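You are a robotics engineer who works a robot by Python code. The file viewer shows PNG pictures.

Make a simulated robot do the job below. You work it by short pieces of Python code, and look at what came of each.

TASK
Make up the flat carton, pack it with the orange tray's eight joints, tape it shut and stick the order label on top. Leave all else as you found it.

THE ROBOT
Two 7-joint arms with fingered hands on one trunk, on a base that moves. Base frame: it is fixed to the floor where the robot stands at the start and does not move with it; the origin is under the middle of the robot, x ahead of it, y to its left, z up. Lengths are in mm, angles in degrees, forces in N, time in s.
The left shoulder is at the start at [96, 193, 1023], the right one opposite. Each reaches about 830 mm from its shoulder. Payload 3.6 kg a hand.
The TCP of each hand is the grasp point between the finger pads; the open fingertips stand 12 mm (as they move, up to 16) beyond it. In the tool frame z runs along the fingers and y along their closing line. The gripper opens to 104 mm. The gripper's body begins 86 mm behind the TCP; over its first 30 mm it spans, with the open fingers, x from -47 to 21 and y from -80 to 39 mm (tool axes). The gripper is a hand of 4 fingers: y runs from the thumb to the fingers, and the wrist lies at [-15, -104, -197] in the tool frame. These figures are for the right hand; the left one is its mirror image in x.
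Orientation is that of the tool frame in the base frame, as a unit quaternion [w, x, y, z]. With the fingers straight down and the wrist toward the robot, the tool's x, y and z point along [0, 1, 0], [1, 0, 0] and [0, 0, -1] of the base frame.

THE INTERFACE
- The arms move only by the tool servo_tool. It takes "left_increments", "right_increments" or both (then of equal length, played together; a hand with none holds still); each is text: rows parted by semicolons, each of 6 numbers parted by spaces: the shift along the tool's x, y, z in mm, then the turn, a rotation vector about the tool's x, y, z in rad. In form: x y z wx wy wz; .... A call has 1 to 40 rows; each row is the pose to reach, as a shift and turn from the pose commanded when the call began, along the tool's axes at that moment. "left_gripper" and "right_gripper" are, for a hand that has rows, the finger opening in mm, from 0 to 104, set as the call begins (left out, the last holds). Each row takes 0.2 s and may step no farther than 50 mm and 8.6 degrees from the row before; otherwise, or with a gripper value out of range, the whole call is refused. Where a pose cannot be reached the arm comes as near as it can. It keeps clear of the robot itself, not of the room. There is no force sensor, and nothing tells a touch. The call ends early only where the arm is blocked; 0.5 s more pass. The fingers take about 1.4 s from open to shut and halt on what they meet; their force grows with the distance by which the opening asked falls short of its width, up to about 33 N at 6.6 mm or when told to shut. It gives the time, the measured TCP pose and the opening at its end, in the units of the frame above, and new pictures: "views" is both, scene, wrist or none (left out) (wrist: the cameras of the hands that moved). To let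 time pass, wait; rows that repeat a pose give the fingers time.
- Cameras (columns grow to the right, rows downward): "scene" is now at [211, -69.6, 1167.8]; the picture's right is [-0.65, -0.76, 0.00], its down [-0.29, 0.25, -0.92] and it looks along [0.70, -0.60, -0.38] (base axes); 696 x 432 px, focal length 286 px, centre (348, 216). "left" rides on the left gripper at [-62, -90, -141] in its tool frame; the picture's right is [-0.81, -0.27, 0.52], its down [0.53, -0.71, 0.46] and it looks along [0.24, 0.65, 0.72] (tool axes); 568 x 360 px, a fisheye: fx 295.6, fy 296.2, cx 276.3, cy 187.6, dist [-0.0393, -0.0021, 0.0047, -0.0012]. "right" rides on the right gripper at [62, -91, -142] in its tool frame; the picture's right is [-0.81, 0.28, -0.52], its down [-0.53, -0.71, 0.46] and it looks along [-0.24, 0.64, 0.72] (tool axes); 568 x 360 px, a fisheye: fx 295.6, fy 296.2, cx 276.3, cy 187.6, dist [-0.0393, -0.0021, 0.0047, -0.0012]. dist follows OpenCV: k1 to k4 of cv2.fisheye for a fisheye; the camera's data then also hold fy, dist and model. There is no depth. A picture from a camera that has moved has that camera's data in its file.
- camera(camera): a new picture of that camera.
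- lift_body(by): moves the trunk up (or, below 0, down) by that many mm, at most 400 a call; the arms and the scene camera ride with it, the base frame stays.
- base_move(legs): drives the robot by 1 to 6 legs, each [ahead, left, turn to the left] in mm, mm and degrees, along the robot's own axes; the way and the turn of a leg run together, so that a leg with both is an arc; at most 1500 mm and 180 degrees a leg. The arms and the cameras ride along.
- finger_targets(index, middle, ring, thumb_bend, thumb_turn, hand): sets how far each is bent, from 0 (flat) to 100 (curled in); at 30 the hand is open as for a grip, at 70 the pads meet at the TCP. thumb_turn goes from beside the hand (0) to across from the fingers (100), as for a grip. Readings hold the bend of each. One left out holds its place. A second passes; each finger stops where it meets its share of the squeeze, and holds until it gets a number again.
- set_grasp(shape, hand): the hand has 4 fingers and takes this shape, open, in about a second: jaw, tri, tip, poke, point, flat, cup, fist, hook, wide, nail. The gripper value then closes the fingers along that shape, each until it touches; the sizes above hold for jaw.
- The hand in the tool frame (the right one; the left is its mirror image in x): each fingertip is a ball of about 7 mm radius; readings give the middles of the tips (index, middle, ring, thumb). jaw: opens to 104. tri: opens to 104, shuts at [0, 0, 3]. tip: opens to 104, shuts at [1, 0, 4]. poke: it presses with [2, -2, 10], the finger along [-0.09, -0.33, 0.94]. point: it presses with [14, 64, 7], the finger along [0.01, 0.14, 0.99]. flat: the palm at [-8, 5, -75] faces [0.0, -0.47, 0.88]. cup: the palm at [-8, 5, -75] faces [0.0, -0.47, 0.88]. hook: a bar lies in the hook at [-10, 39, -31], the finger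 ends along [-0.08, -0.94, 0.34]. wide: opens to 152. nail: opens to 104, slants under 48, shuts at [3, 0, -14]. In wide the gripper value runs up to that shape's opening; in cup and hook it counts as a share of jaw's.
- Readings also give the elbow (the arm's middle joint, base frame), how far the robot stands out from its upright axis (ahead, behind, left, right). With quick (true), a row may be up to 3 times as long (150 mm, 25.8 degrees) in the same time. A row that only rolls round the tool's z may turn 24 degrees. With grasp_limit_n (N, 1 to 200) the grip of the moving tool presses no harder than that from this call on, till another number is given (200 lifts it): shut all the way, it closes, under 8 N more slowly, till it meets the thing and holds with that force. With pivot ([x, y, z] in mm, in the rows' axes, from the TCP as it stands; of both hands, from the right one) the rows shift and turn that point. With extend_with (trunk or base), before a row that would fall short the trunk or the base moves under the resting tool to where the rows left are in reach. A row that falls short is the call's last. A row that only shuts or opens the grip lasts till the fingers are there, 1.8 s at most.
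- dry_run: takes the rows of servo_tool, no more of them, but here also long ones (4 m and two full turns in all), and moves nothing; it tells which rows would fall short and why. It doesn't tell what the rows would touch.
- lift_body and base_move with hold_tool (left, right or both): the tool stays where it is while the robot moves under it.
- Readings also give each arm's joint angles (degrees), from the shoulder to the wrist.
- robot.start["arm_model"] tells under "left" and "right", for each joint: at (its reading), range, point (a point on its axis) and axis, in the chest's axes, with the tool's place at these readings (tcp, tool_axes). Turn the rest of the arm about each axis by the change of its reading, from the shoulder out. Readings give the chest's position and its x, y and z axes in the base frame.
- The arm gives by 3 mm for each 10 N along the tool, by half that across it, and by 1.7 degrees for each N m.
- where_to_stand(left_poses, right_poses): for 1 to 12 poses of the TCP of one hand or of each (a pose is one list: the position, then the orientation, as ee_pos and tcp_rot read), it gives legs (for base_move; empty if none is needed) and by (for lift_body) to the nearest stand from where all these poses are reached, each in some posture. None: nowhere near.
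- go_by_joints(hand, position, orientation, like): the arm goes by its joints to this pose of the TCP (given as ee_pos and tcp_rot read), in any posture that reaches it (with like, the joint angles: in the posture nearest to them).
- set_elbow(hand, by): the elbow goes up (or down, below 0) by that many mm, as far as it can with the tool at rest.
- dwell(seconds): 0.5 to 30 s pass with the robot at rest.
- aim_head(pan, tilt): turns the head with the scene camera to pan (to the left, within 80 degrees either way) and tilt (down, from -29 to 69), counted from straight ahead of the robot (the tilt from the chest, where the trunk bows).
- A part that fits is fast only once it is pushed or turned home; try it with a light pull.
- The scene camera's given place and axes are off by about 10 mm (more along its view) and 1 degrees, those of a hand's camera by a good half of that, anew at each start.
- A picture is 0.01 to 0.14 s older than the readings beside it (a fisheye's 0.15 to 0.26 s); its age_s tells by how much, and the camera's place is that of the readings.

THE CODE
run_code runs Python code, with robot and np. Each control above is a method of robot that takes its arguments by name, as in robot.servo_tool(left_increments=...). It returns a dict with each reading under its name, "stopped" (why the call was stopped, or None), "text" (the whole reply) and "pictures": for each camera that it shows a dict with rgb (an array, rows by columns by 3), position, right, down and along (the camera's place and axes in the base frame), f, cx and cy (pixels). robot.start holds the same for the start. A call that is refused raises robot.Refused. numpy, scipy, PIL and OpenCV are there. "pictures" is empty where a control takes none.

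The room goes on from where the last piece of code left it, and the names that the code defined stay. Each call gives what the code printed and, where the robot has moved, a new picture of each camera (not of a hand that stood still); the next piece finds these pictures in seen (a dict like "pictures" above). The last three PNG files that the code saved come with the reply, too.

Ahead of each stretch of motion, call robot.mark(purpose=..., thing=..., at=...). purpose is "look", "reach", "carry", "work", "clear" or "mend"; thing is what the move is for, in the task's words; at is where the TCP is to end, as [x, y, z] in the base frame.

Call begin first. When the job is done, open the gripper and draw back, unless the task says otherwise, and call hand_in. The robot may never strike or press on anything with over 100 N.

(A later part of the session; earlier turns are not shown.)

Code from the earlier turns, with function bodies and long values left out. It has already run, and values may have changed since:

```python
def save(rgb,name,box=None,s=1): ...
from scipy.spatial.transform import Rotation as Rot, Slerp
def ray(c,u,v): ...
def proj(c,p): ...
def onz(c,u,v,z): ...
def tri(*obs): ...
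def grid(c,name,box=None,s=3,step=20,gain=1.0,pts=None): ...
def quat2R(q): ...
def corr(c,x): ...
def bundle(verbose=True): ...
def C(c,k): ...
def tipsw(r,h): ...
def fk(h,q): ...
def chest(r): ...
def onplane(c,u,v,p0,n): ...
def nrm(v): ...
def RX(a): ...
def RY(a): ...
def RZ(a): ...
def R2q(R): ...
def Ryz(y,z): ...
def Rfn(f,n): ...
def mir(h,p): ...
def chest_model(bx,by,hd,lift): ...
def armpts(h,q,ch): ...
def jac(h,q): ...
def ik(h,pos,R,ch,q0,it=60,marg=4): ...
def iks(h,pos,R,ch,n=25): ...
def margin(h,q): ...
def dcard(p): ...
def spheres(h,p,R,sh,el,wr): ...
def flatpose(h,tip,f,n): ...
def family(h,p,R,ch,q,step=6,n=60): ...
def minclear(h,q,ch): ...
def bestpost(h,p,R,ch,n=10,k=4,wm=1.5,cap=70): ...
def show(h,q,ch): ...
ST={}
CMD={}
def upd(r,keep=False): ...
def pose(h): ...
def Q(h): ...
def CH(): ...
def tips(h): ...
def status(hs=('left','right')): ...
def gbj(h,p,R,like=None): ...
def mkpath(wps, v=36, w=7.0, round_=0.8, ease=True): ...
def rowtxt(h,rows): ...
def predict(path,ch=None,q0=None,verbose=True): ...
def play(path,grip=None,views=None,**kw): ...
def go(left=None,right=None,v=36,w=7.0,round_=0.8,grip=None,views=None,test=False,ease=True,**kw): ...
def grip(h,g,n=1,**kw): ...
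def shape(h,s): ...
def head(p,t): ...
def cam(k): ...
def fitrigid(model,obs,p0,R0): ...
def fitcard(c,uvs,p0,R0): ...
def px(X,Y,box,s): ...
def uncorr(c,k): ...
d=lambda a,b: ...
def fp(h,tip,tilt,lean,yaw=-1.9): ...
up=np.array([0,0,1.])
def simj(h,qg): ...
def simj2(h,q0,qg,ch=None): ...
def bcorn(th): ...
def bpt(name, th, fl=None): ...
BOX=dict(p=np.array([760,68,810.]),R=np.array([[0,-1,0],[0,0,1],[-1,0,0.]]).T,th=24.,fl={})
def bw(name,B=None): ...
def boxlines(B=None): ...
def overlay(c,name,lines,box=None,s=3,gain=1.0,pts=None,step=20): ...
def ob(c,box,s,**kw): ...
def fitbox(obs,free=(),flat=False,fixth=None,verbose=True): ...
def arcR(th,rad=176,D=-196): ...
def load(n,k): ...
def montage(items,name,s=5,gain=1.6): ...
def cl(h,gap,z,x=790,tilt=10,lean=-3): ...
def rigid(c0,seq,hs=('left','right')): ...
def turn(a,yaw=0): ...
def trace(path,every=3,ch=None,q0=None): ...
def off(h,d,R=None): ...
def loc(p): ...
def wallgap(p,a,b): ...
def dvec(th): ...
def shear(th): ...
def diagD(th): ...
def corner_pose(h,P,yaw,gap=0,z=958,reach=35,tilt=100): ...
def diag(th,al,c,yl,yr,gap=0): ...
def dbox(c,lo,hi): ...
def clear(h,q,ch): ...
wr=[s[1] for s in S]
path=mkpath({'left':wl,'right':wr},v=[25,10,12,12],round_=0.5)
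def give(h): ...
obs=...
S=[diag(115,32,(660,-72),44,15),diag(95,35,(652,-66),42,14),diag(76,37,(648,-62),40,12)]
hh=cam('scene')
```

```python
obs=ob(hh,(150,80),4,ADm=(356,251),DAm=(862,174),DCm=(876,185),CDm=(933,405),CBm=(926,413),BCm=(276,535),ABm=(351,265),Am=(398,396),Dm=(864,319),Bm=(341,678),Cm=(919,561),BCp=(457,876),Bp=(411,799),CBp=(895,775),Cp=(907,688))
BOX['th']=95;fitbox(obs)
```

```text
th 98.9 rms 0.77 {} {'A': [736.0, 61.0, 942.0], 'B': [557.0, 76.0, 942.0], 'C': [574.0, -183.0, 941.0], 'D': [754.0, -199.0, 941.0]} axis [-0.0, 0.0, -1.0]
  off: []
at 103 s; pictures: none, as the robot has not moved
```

```python
def flap_tip(hinge,inw,beta,r=65,off=8.5):
    b=np.radians(beta);return np.array(hinge,float)+r*(np.sin(b)*inw+np.cos(b)*up)+off*(-np.cos(b)*inw+np.sin(b)*up)
MAB=(bw('A-')+bw('B-'))/2;MDC=(bw('D-')+bw('C-'))/2;print(MAB,MDC)
inL=RZ(0.5)@np.array([0,-1.,0]);exb=RZ(0.5)@np.array([1.,0,0])
def wpose(h,beta,off=8.5,r=65,tilt=15,lean=10):
    hinge,inw=(MAB,inL) if h=='left' else (MDC,-inL)
    return fp(h,flap_tip(hinge+12*exb,inw,beta,r,off),tilt,lean,0.5)
def mid(a,b,t=.5): return (a[0]*(1-t)+b[0]*t,Slerp([0,1],Rot.from_matrix([a[1],b[1]]))(t).as_matrix())
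tl=wpose('left',0,30);tr=wpose('right',0,30)
m=mid(CMD['left'],tl,.45);wl=[(m[0]+[-10,55,15],m[1]),tl]
m=mid(CMD['right'],tr,.45);wr=[(m[0]+[0,-25,15],m[1]),tr]
path=go(left=wl,right=wr,test=True);trace(path,3)
```

```text
[646.6  68.3 991.7] [ 664.1 -191.1  990.9]
pred left 14 rows err 74.3 marg 1 q [ 136.   44. -146.   98. -163.  -22.   51.] {'lwall': (57, 'fore', 5)}
pred right 14 rows err 0.3 marg 11 q [ 78.  41. -43.  89.  87. -84. 125.] {'card': (51, 'fore', 6)}
dry: left hand would fall short: row 9, 10, 11, 12, 13, 14 (row 9: joint 3, 5 at its end (1 is at the shoulder); short by 11.0 mm and 4.0 degrees; another posture of the arm reaches the last pose; with extend_with the robot looks for a place from which the rows are in reach)
left fingertips at the last pose, as now bent (base frame): [[677.0, 102.0, 1074.0], [659.0, 99.0, 1058.0], [636.0, 99.0, 1062.0], [693.0, 111.0, 1125.0]]
right fingertips at the last pose, as now bent (base frame): [[695.0, -220.0, 1074.0], [676.0, -221.0, 1057.0], [653.0, -222.0, 1060.0], [712.0, -235.0, 1123.0]]
0 0.0    left [  79.   31. -114.   35. -144.  -67.  -41.] el [ 387.  265. 1141.] marg 20 {'tray': (60, 'fore')}
3 0.1    left [  96.   49. -122.   70. -147.  -43.  -28.] el [ 359.  347. 1227.] marg 17 {'lwall': (79, 'fore')}
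6 0.0    left [ 122.   54. -142.   88. -155.  -29.    0.] el [ 338.  369. 1313.] marg 5 {'lwall': (57, 'fore')}
9 30.0    left [ 132.   50. -146.   96. -163.  -21.   29.] el [ 343.  356. 1352.] marg 1 {'lwall': (70, 'fore')}
12 71.0    left [ 135.   45. -146.   98. -163.  -21.   49.] el [ 354.  337. 1373.] marg 1 {'lwall': (89, 'fore')}
13 74.3    left [ 136.   44. -146.   98. -163.  -22.   51.] el [ 356.  334. 1375.] marg 1 {'lwall': (92, 'fore')}
0 0.0    right [-11.  14. -16. 119. -59.  -8. 156.] el [  32. -323.  991.] marg 16 {}
3 0.1    right [ 13.  46. -33. 132. -14. -41. 152.] el [ 155. -470. 1048.] marg 12 {'card': (94, 'fore')}
6 0.0    right [ 40.  58. -38. 130.  33. -51. 145.] el [ 237. -511. 1123.] marg 14 {'card': (51, 'fore')}
9 0.1    right [ 62.  53. -41. 115.  69. -66. 133.] el [ 304. -493. 1153.] marg 29 {'card': (83, 'fore')}
12 0.0    right [ 77.  42. -42.  92.  86. -83. 126.] el [ 365. -452. 1180.] marg 32 {'shelf': (88, 'cam')}
13 0.3    right [ 78.  41. -43.  89.  87. -84. 125.] el [ 370. -448. 1183.] marg 31 {'shelf': (82, 'cam')}
at 103 s; pictures: scene
```

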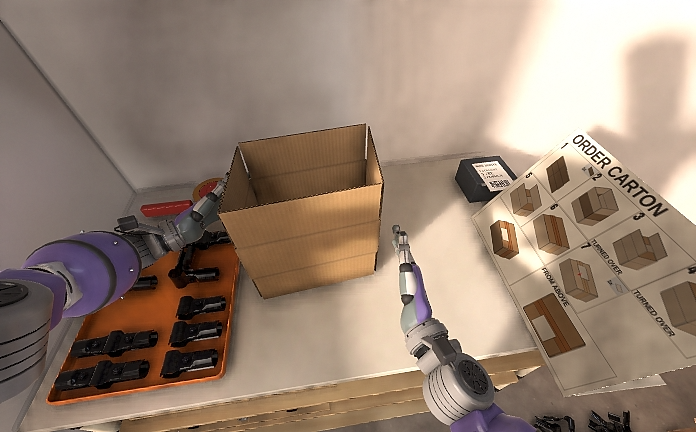

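```python
def dsleeve(p,top=140):
    l=loc(p);l=np.array([l[0]-l[1]/np.tan(np.radians(BOX['th'])),l[1],l[2]]);return dbox(l,[0,0,-top],[260,180,140])
def simj3(h,q0,qg,ch=None,top=140):
    ch=ch or CH();out=[]
    for t in np.linspace(0,1,11):
        q=q0*(1-t)+qg*t;p,R,sh,el,wr=armpts(h,q,ch)
        db=min([dsleeve(p+R@np.array(x),top)-8 for x in ST[h+'_fingertips']]+[dsleeve(c,top)-rad for c,rad,n in spheres(h,p,R,sh,el,wr)])
        c=clear(h,q,ch);k=min(c,key=lambda k:c[k][0]);out.append((round(db),k,c[k][0]))
    return out
tl=wpose('left',0,40)
qg,e=ik('left',*tl,CH(),[85,41,-50,89,-87,84,-65]);show('left',qg,CH())
print(simj3('left',Q('left'),qg))
pre=off('left',[0,45,30]);q1,e=ik('left',*pre,CH(),Q('left'));print(simj3('left',q1,qg))
```

```text
left [ 80.  48. -48.  94. -88.  79. -53.] el [ 351.  347. 1199.] marg 36 {'lwall': (79, 'fore'), 'shelf': (95, 'cam')}
[(34, 'tray', 53), (64, 'tray', 62), (77, 'tray', 79), (79, 'tray', 102), (78, 'tray', 114), (72, 'lwall', 128), (63, 'lwall', 118), (54, 'lwall', 108), (48, 'lwall', 98), (32, 'lwall', 89), (31, 'lwall', 79)]
[(66, 'tray', 83), (105, 'tray', 89), (112, 'tray', 103), (110, 'tray', 124), (104, 'lwall', 122), (95, 'lwall', 115), (81, 'lwall', 108), (68, 'lwall', 101), (58, 'lwall', 93), (36, 'lwall', 86), (31, 'lwall', 79)]
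at 103 s; pictures: none, as the robot has not moved
```

```python
robot.mark(purpose="reach",thing="carton's short bottom flaps",at=[float(x) for x in tl[0]])
gbj('left',*tl,like=qg)
m=mid(CMD['right'],tr,.45)
r=go(right=[(m[0]+[0,-15,15],m[1]),wpose('right',0,40)])
status()
bs=[0,20,40,60,80]
wl=[wpose('left',b) for b in bs];wr=[wpose('right',b) for b in bs]
path=mkpath({'left':wl,'right':wr},v=[16,10,10,10,10],round_=.4);predict(path)
robot.mark(purpose="work",thing="carton's short bottom flaps",at=[float(x) for x in wr[-1][0]])
r=play(path);status()
hh=cam('scene');grid(hh,'a.png',(150,80,480,330),4,pts=list(tips('left'))+list(tips('right')))
```

```text
left tcp [ 645.2   55.7 1149.5] err [-2.3 -0.8 -1.8] rot [-0.2  0.1  0.1] q [ 80.  48. -49.  94. -87.  79. -53.] el [351.5, 347.9, 1198.2] w 96.1 {}
right tcp [ 664.2 -181.3 1153. ] err [-0.6 -2.   2.5] rot [ 0.5 -0.2 -0.1] q [ 75.  40. -36.  89.  85. -88. 124.] el [369.3, -444.4, 1171.5] w 96.0 {}
t 109.3 base [105.5, -65.5, 0.1] chest [121.4, -64.1, 1282.1]
pred left 14 rows err 0.3 marg 36 q [ 79.  37. -55.  96. -99.  73. -42.] {}
pred right 14 rows err 0.3 marg 27 q [ 73.  29. -44.  91.  75. -81. 132.] {}
left tcp [ 646.6  -45.3 1108. ] err [-1.8  0.7  2. ] rot [ 0.6 -0.   0.1] q [ 79.  37. -56.  96. -99.  73. -42.] el [384.2, 300.0, 1175.9] w 96.1 {}
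right tcp [ 663.6  -79.2 1108.7] err [-0.3 -2.4  3.6] rot [-0.6 -0.7 -0.4] q [ 74.  30. -44.  91.  74. -81. 133.] el [390.0, -394.3, 1146.8] w 96.0 {}
t 112.6 base [105.5, -65.5, 0.1] chest [120.7, -64.8, 1283.9]
at 113 s; pictures: scene, right, left, a.png
```

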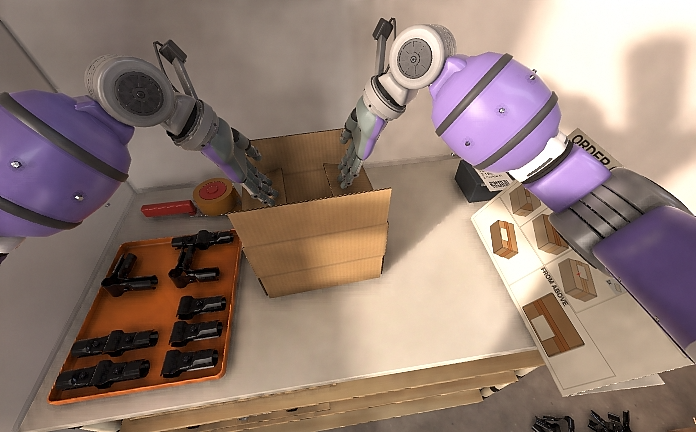

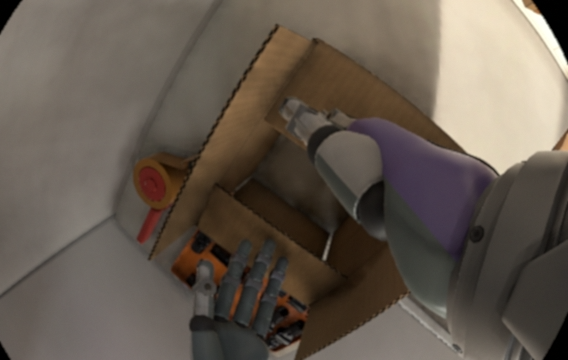

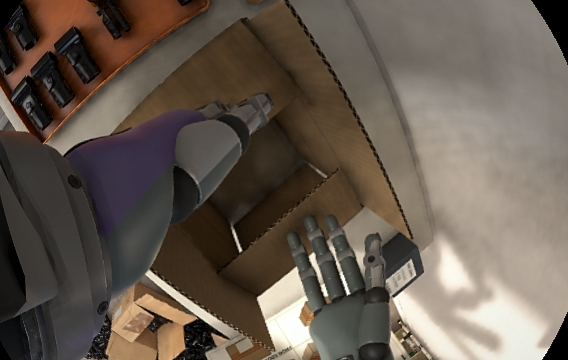

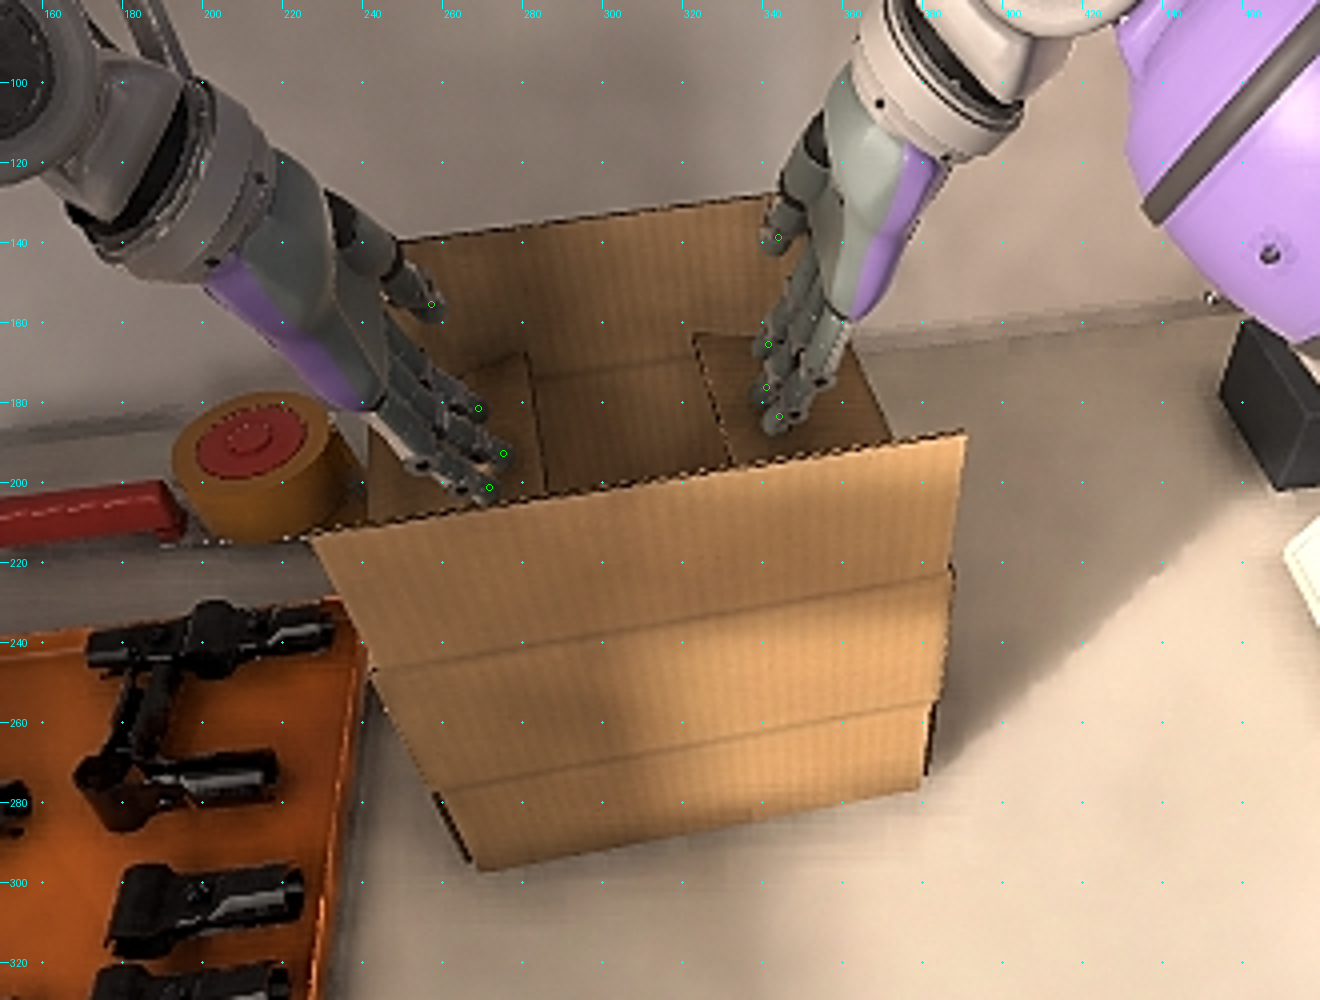

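```python
MAB=MAB+[0,-3,0];MDC=MDC+[-4,-3,0]
for b in(94,102,116,130):
    r=go(left=[wpose('left',b,lean=10-(b-80)/8)],right=[wpose('right',b,lean=10-(b-80)/8)],v=8)
    dz=[round(pose(h)[0][2]-CMD[h][0][2],1) for h in('left','right')];print(b,dz)
    if r['stopped'] or max(dz)>6: break
status()
hh=cam('scene');grid(hh,'a.png',(150,80,480,330),4,pts=list(tips('left'))+list(tips('right')))
```

```text
94 [np.float64(2.4), np.float64(5.9)]
102 [np.float64(2.6), np.float64(4.2)]
116 [np.float64(2.9), np.float64(3.3)]
130 [np.float64(0.4), np.float64(3.6)]
left tcp [ 648.1  -51.7 1045.2] err [-0.3  0.   0.4] rot [-0.  -0.3 -0.1] q [  76.   35.  -60.   94. -106.   71.  -42.] el [383.0, 287.1, 1160.2] w 96.1 {}
right tcp [ 659.7  -76.2 1047.6] err [-0.2  0.9  3.6] rot [ 0.5 -0.3  0.1] q [ 70.  29. -48.  90.  69. -79. 131.] el [381.7, -389.7, 1131.1] w 96.0 {}
t 118.3 base [105.5, -65.5, 0.1] chest [120.9, -64.7, 1283.9]
at 118 s; pictures: scene, right, left, a.png
```

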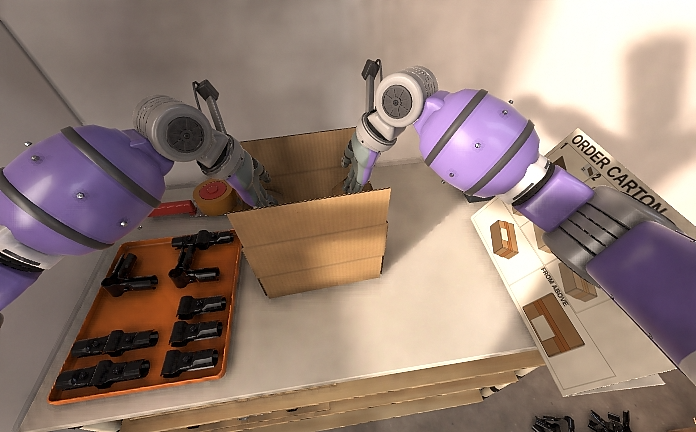

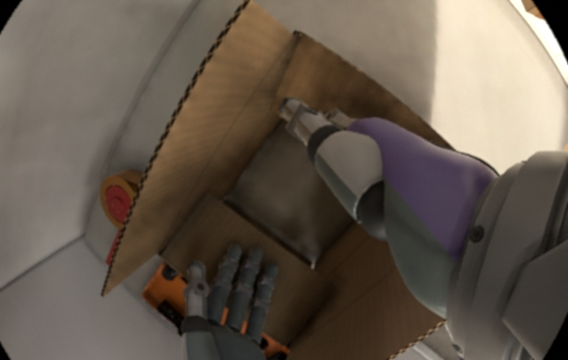

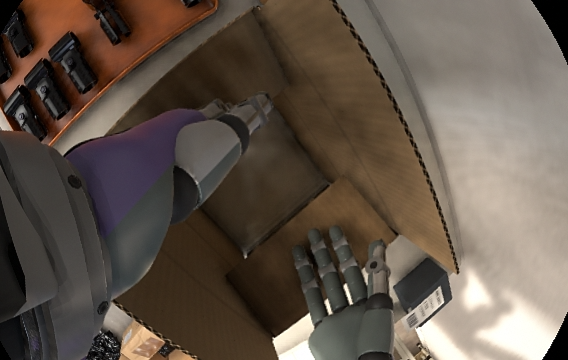

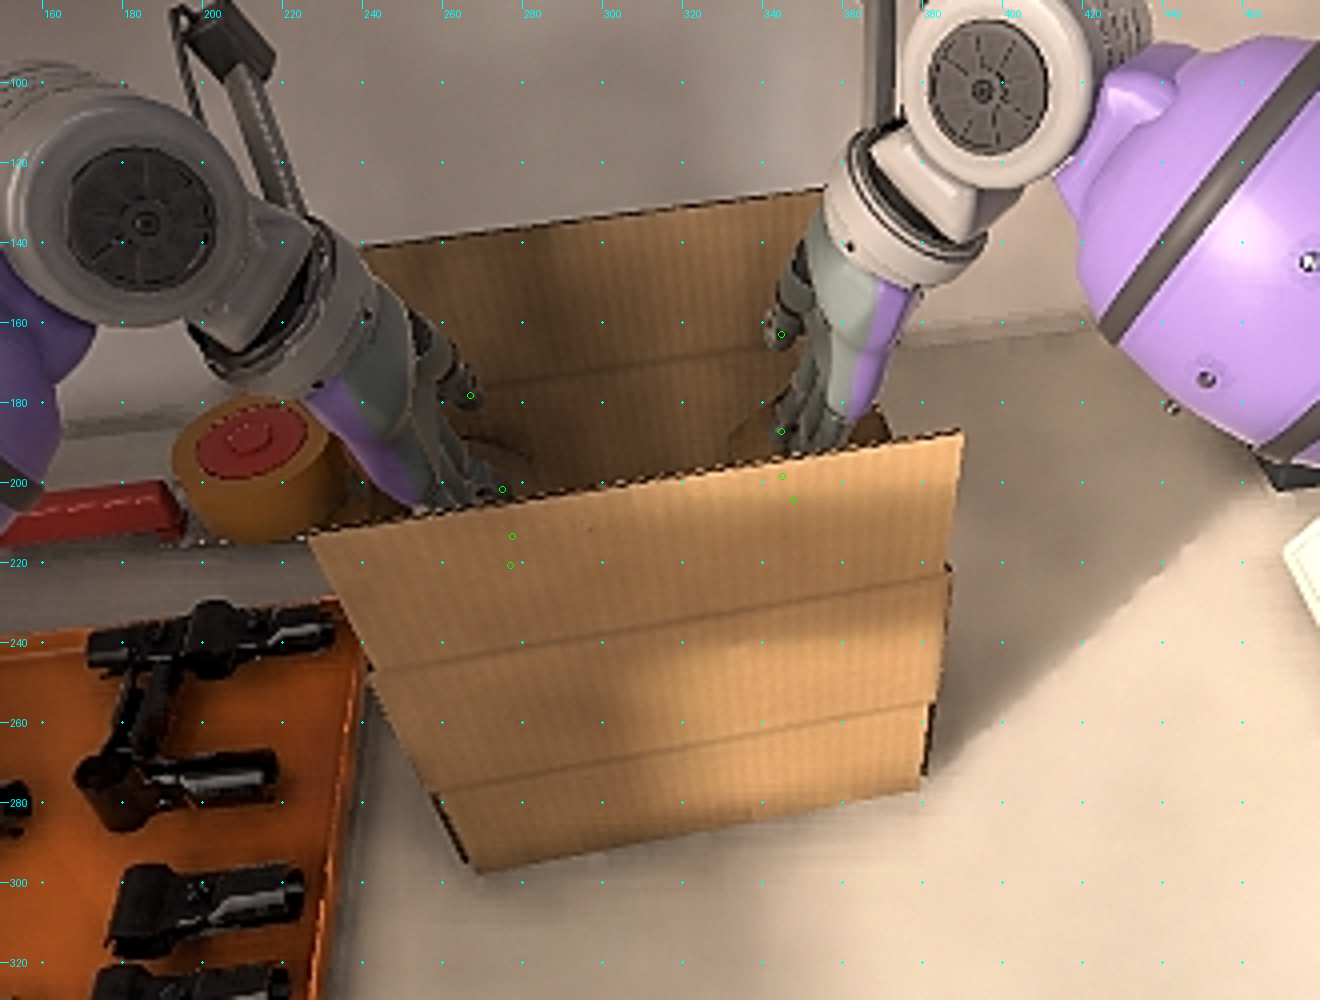

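```python
L10=C(seen['left'],'left');R10=C(seen['right'],'right')
robot.mark(purpose="clear",thing="carton's short bottom flaps")
r=go(left=[wpose('left',100,lean=8),off('left',[0,-5,125])],right=[wpose('right',100,lean=8),off('right',[0,5,125])],v=[16,28])
status()
hh=cam('scene');grid(hh,'a.png',(190,100,440,320),5)
ll=C(seen['left'],'left');rr=C(seen['right'],'right')
grid(ll,'b.png',(130,0,470,360),3,gain=1.5);grid(rr,'c.png',(130,0,470,360),3,gain=1.5)
```

```text
left tcp [ 648.9  -56.8 1169.5] err [ 0.5 -0.1 -0.3] rot [0.  0.2 0.1] q [ 90.  33. -56.  94. -98.  84. -37.] el [411.4, 276.1, 1216.7] w 96.1 {}
right tcp [ 660.8  -74.4 1170.6] err [ 0.9 -2.3  1.6] rot [ 0.4 -0.1 -0.3] q [ 83.  27. -45.  91.  76. -91. 138.] el [413.5, -379.1, 1189.1] w 96.0 {'shelf': (66, 'cam')}
t 120.4 base [105.5, -65.5, 0.1] chest [120.2, -62.5, 1283.4]
at 120 s; pictures: scene, right, left, a.png, b.png, c.png
```

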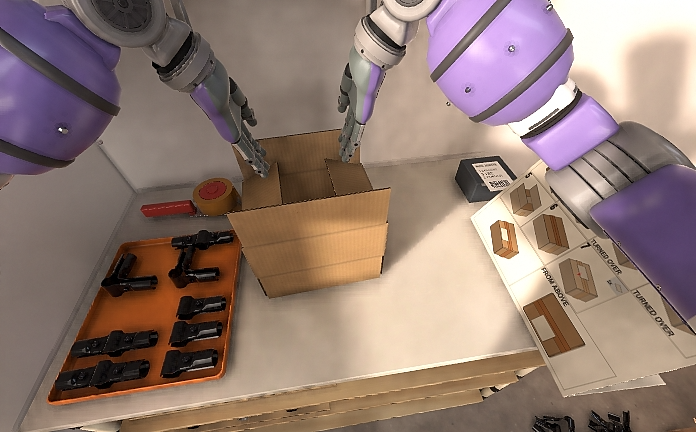

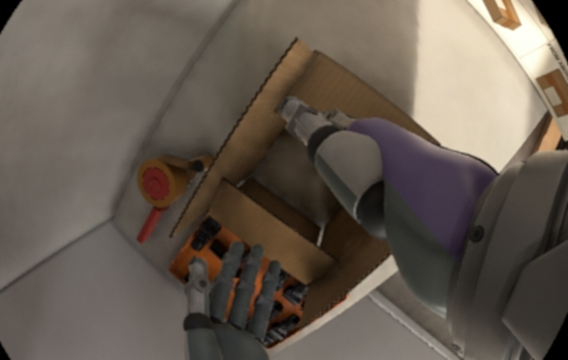

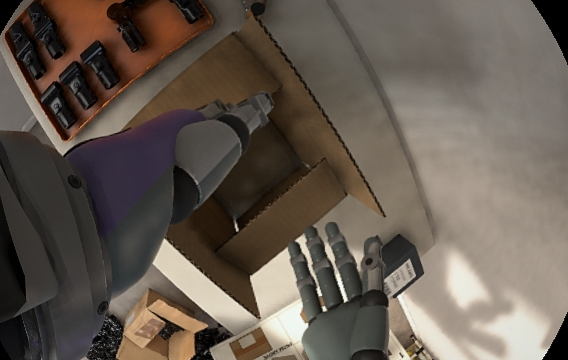

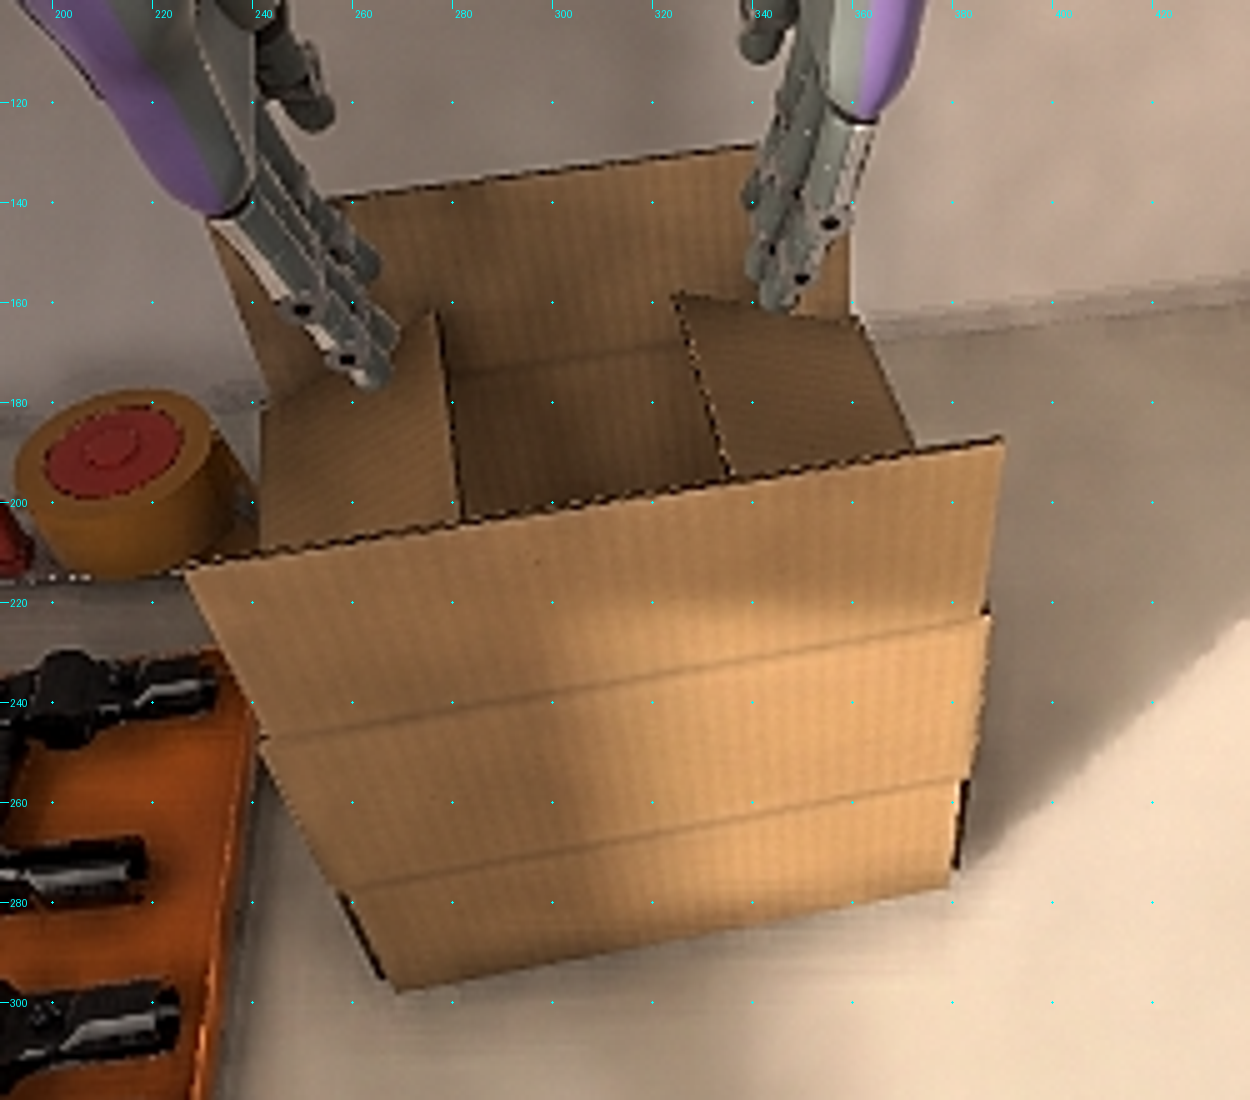

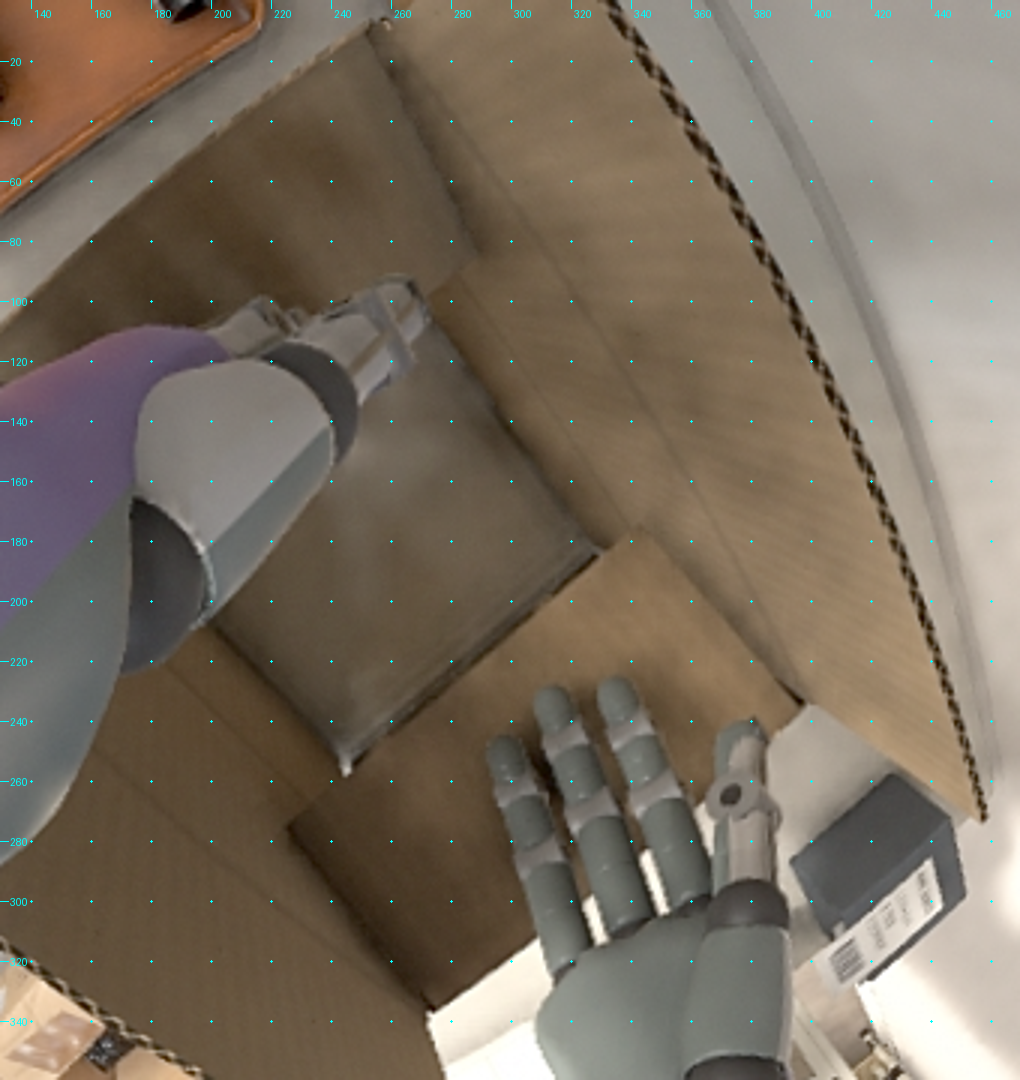

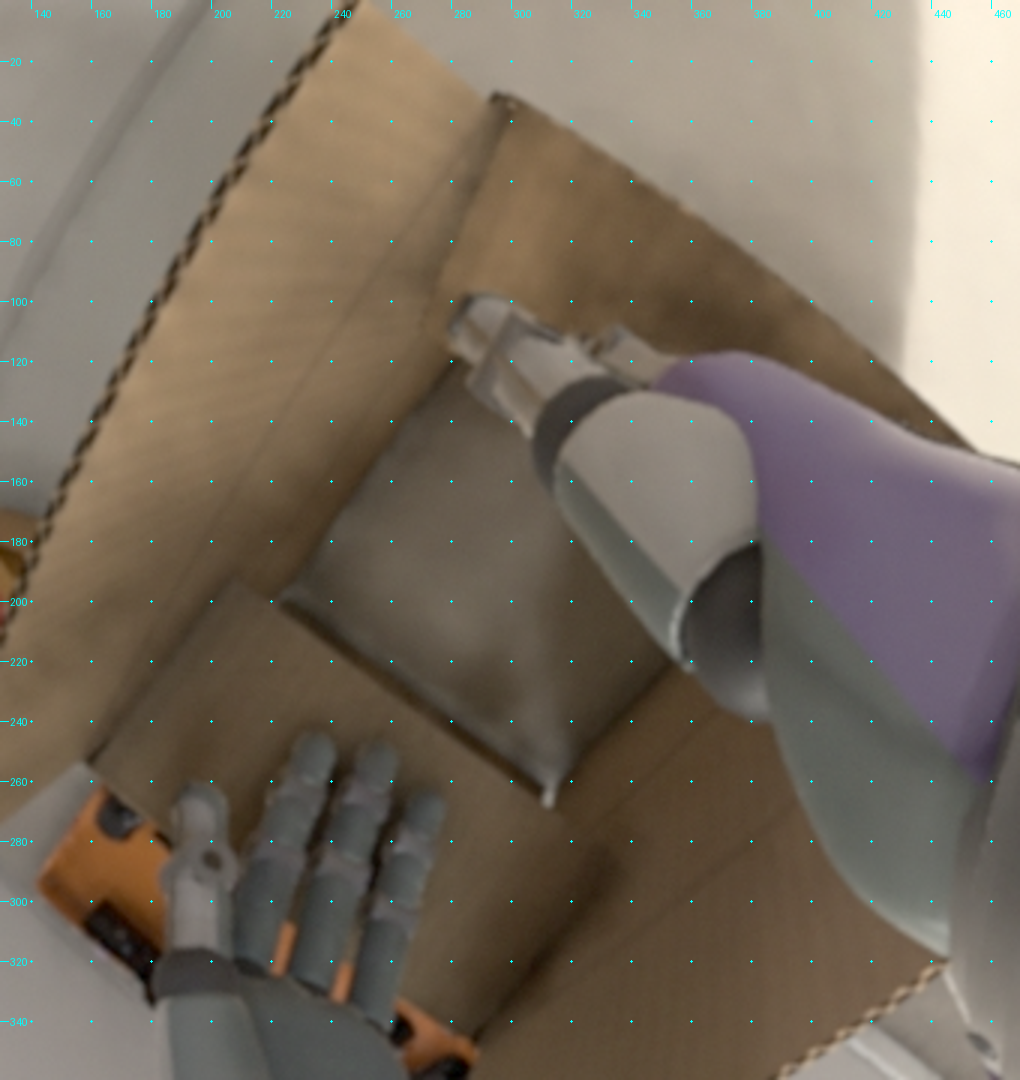

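```python
ll=cam('left');rr=cam('right')
obs=ob(hh,(190,100),5,ADm=(205,218),ABm=(435,311),DCm=(676,293),Dm=(860,316),CBm=(1002,438),BCm=(184,568),Bm=(260,740),Cm=(989,615),BCp=(397,992),CBp=(949,886),Bp=(343,893),Cp=(968,779))
obs+=ob(ll,(0,0),1,DAm=(385,217),DCm=(325,157.5),CDm=(218,250),CBm=(259,318),Dm=(346,194),Cm=(251,276))+ob(rr,(0,0),1,ADm=(170,236),DAm=(297,38),ABm=(222,179),BAm=(334,260))
BOX['th']=90;BOX['fl']={'AB-':70,'CD-':70}
fitbox(obs,free=('AB-','CD-','AD-','BC-'))
obs=ob(L10,(130,0),3,DAm=(988,820),DCm=(646,526),CDm=(286,827),Dm=(806,702),Cm=(428,1012),Am=(375,22),ABm=(479,255))+ob(R10,(130,0),3,ABm=(236,572),Am=(86,762),Dm=(497,94),Bm=(476,1040))
B_=dict(BOX);BOX['fl']=dict(BOX['fl'],**{'AB-':130,'CD-':130});fitbox(obs,free=('AB-','CD-'));BOX.update(B_)
```

```text
th 87.5 rms 1.7 {'AB-': 64, 'CD-': 67, 'AD-': -4, 'BC-': -3} {'A': [740.0, 74.0, 938.0], 'B': [560.0, 65.0, 940.0], 'C': [563.0, -195.0, 942.0], 'D': [742.0, -186.0, 940.0]} axis [-0.01, -0.01, -1.0]
  off: [('DA-', np.float64(3.8)), ('CD-', np.float64(4.8)), ('BA-', np.float64(8.2))]
th 88.4 rms 1.33 {'AB-': 125, 'CD-': 128, 'AD-': -4, 'BC-': -3} {'A': [741.0, 74.0, 938.0], 'B': [561.0, 65.0, 937.0], 'C': [566.0, -195.0, 939.0], 'D': [746.0, -186.0, 941.0]} axis [0.01, -0.01, -1.0]
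  off: [('D-', np.float64(4.5))]
at 120 s; pictures: none, as the robot has not moved
```

```python
MAB=np.array([650,68.5,991.]);MDC=np.array([652.5,-191.5,991.])
bs=[(60,8,66),(90,8,66),(115,5,64),(138,2,62),(156,0,62)]
wl=[wpose('left',b,r=rr_,lean=l) for b,l,rr_ in bs];wr=[wpose('right',b,r=rr_,lean=l) for b,l,rr_ in bs]
path=mkpath({'left':wl,'right':wr},v=[25,16,14,12,9],round_=.4);predict(path)
robot.mark(purpose="work",thing="carton's short bottom flaps",at=[float(x) for x in wr[-1][0]])
r=play(path);status()
hh=cam('scene');ll=cam('left');rr=cam('right')
grid(ll,'b.png',(130,0,470,360),3,gain=1.5);grid(rr,'c.png',(130,0,470,360),3,gain=1.5)
```

```text
pred left 13 rows err 0.3 marg 32 q [  76.   35.  -62.   92. -108.   72.  -44.] {}
pred right 13 rows err 0.3 marg 25 q [ 69.  31. -50.  92.  66. -79. 131.] {}
left tcp [ 651.8  -33.6 1022. ] err [ 0.1 -1.7  0. ] rot [-0.1 -0.2 -0.1] q [  76.   36.  -62.   93. -108.   72.  -44.] el [384.4, 290.6, 1157.6] w 96.1 {}
right tcp [ 652.9  -90.  1023.9] err [0.4 1.1 1.9] rot [ 0.6 -0.3  0.2] q [ 69.  31. -50.  92.  67. -79. 131.] el [375.6, -397.3, 1124.4] w 96.0 {}
t 123.5 base [105.5, -65.5, 0.1] chest [120.2, -62.5, 1283.1]
at 124 s; pictures: scene, right, left, b.png, c.png
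```

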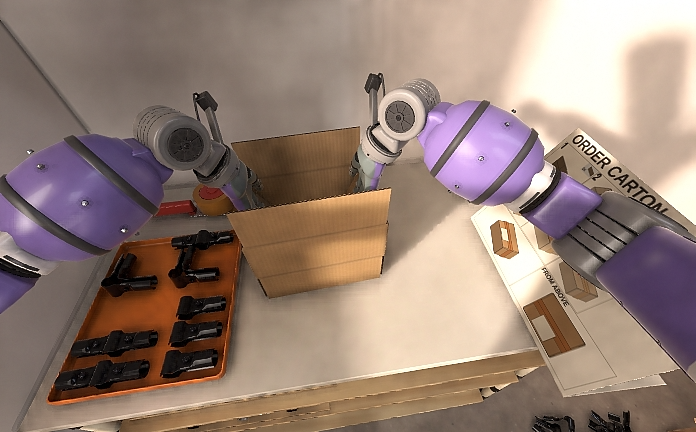

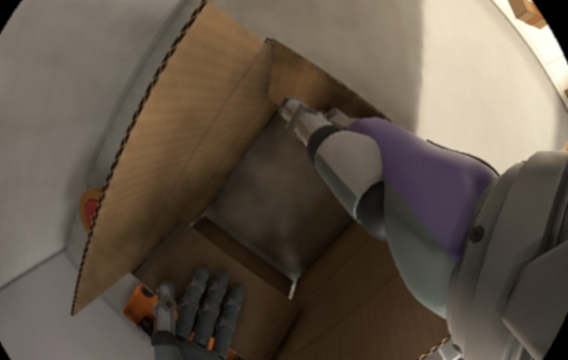

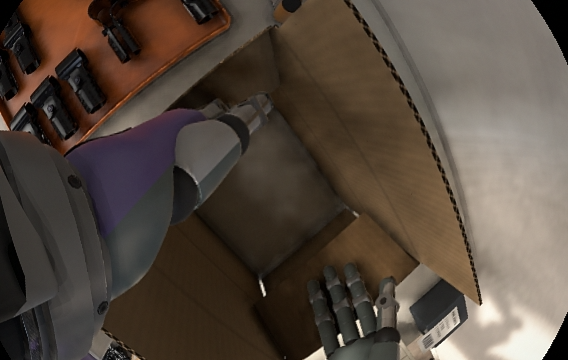

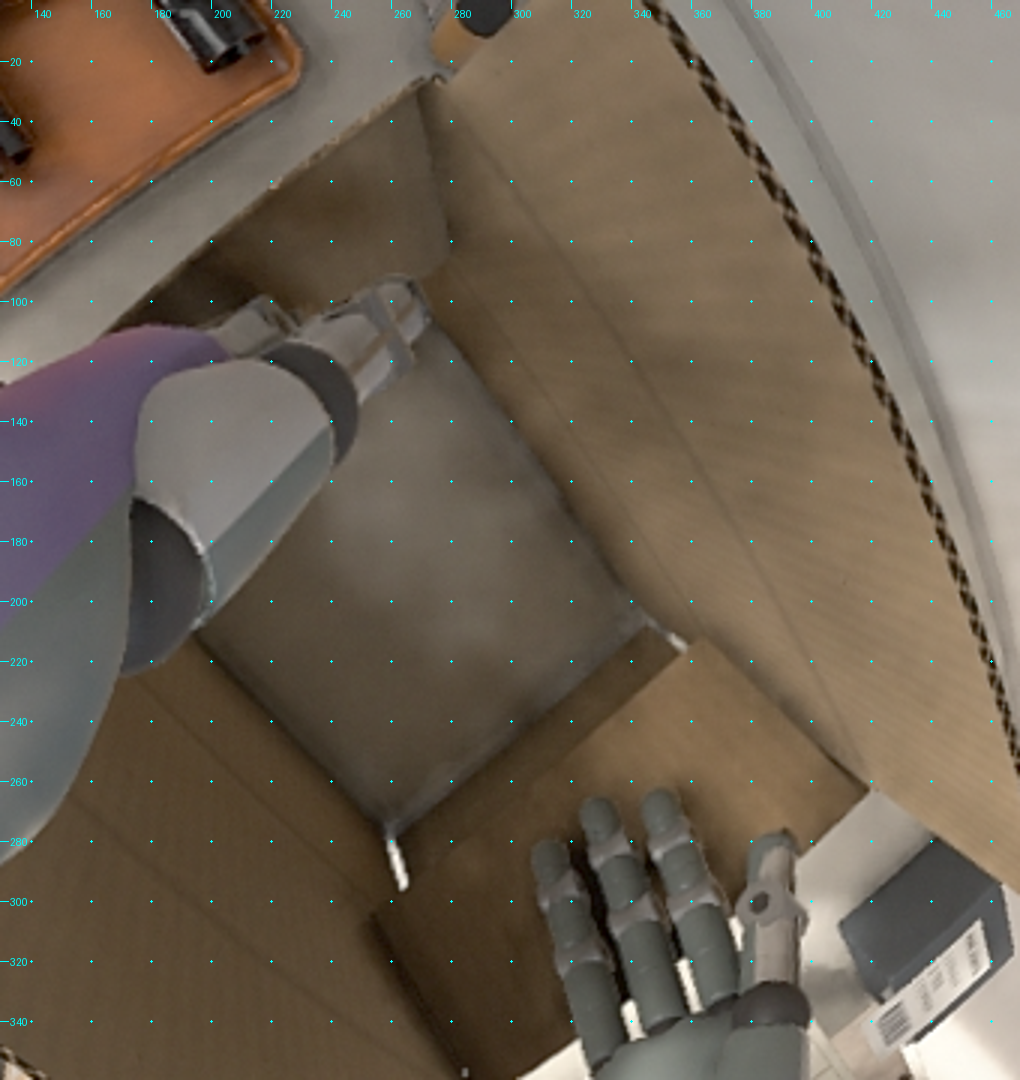

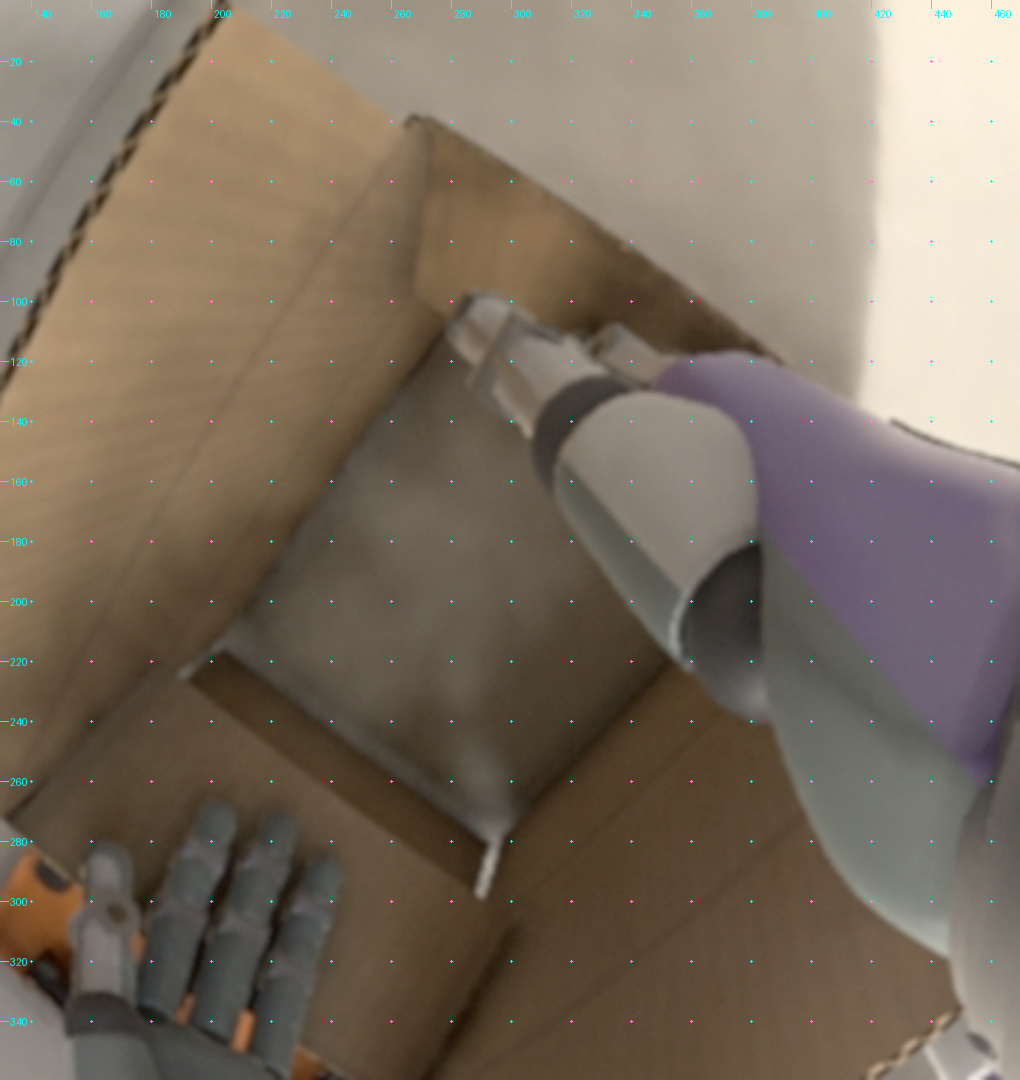

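```python
obs=ob(ll,(130,0),3,DCm=(703,640),CDm=(370,915),Dm=(868,790),Am=(427,80),ABm=(450,255))+ob(rr,(130,0),3,Am=(8,820),Dm=(412,120),DCm=(414,287),ABm=(166,664))
B_=dict(BOX);BOX['fl']=dict(BOX['fl'],**{'AB-':150,'CD-':150});fitbox(obs,free=('AB-','CD-'),flat=True,fixth=89);BOX.update(B_)
robot.mark(purpose="clear",thing="carton's short bottom flaps")
wl=[wpose('left',130,r=62,lean=3),wpose('left',95,r=62,lean=6)];wl.append((wl[-1][0]+[0,30,115],wl[-1][1]))
wr=[wpose('right',130,r=62,lean=3),wpose('right',95,r=62,lean=6)];wr.append((wr[-1][0]+[0,-40,115],wr[-1][1]))
r=go(left=wl,right=wr,v=[14,18,30]);status()
hh=cam('scene');grid(hh,'a.png',(190,100,440,320),5)
```

```text
th 89 rms 1.41 {'AB-': 151, 'CD-': 152, 'AD-': -4, 'BC-': -3} {'A': [738.0, 75.0, 938.0], 'B': [559.0, 67.0, 940.0], 'C': [565.0, -193.0, 942.0], 'D': [745.0, -185.0, 940.0]} axis [-0.01, -0.01, -1.0]
  off: [('DC-', np.float64(2.9)), ('D-', np.float64(3.0)), ('D-', np.float64(3.8))]
left tcp [ 650.6  -21.3 1198.1] err [-1.3  0.9 -1.7] rot [ 0.  -0.1  0. ] q [ 90.  37. -52.  94. -93.  85. -40.] el [400.2, 293.3, 1225.3] w 96.1 {'shelf': (67, 'cam')}
right tcp [ 652.8 -112.8 1201.5] err [ 0.5 -2.   1.7] rot [ 0.4  0.  -0. ] q [ 84.  32. -41.  92.  81. -94. 136.] el [405.3, -405.7, 1197.0] w 96.0 {'shelf': (63, 'cam')}
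t 126.3 base [105.5, -65.5, 0.1] chest [120.5, -62.5, 1283.2]
at 126 s; pictures: scene, right, left, a.png
```

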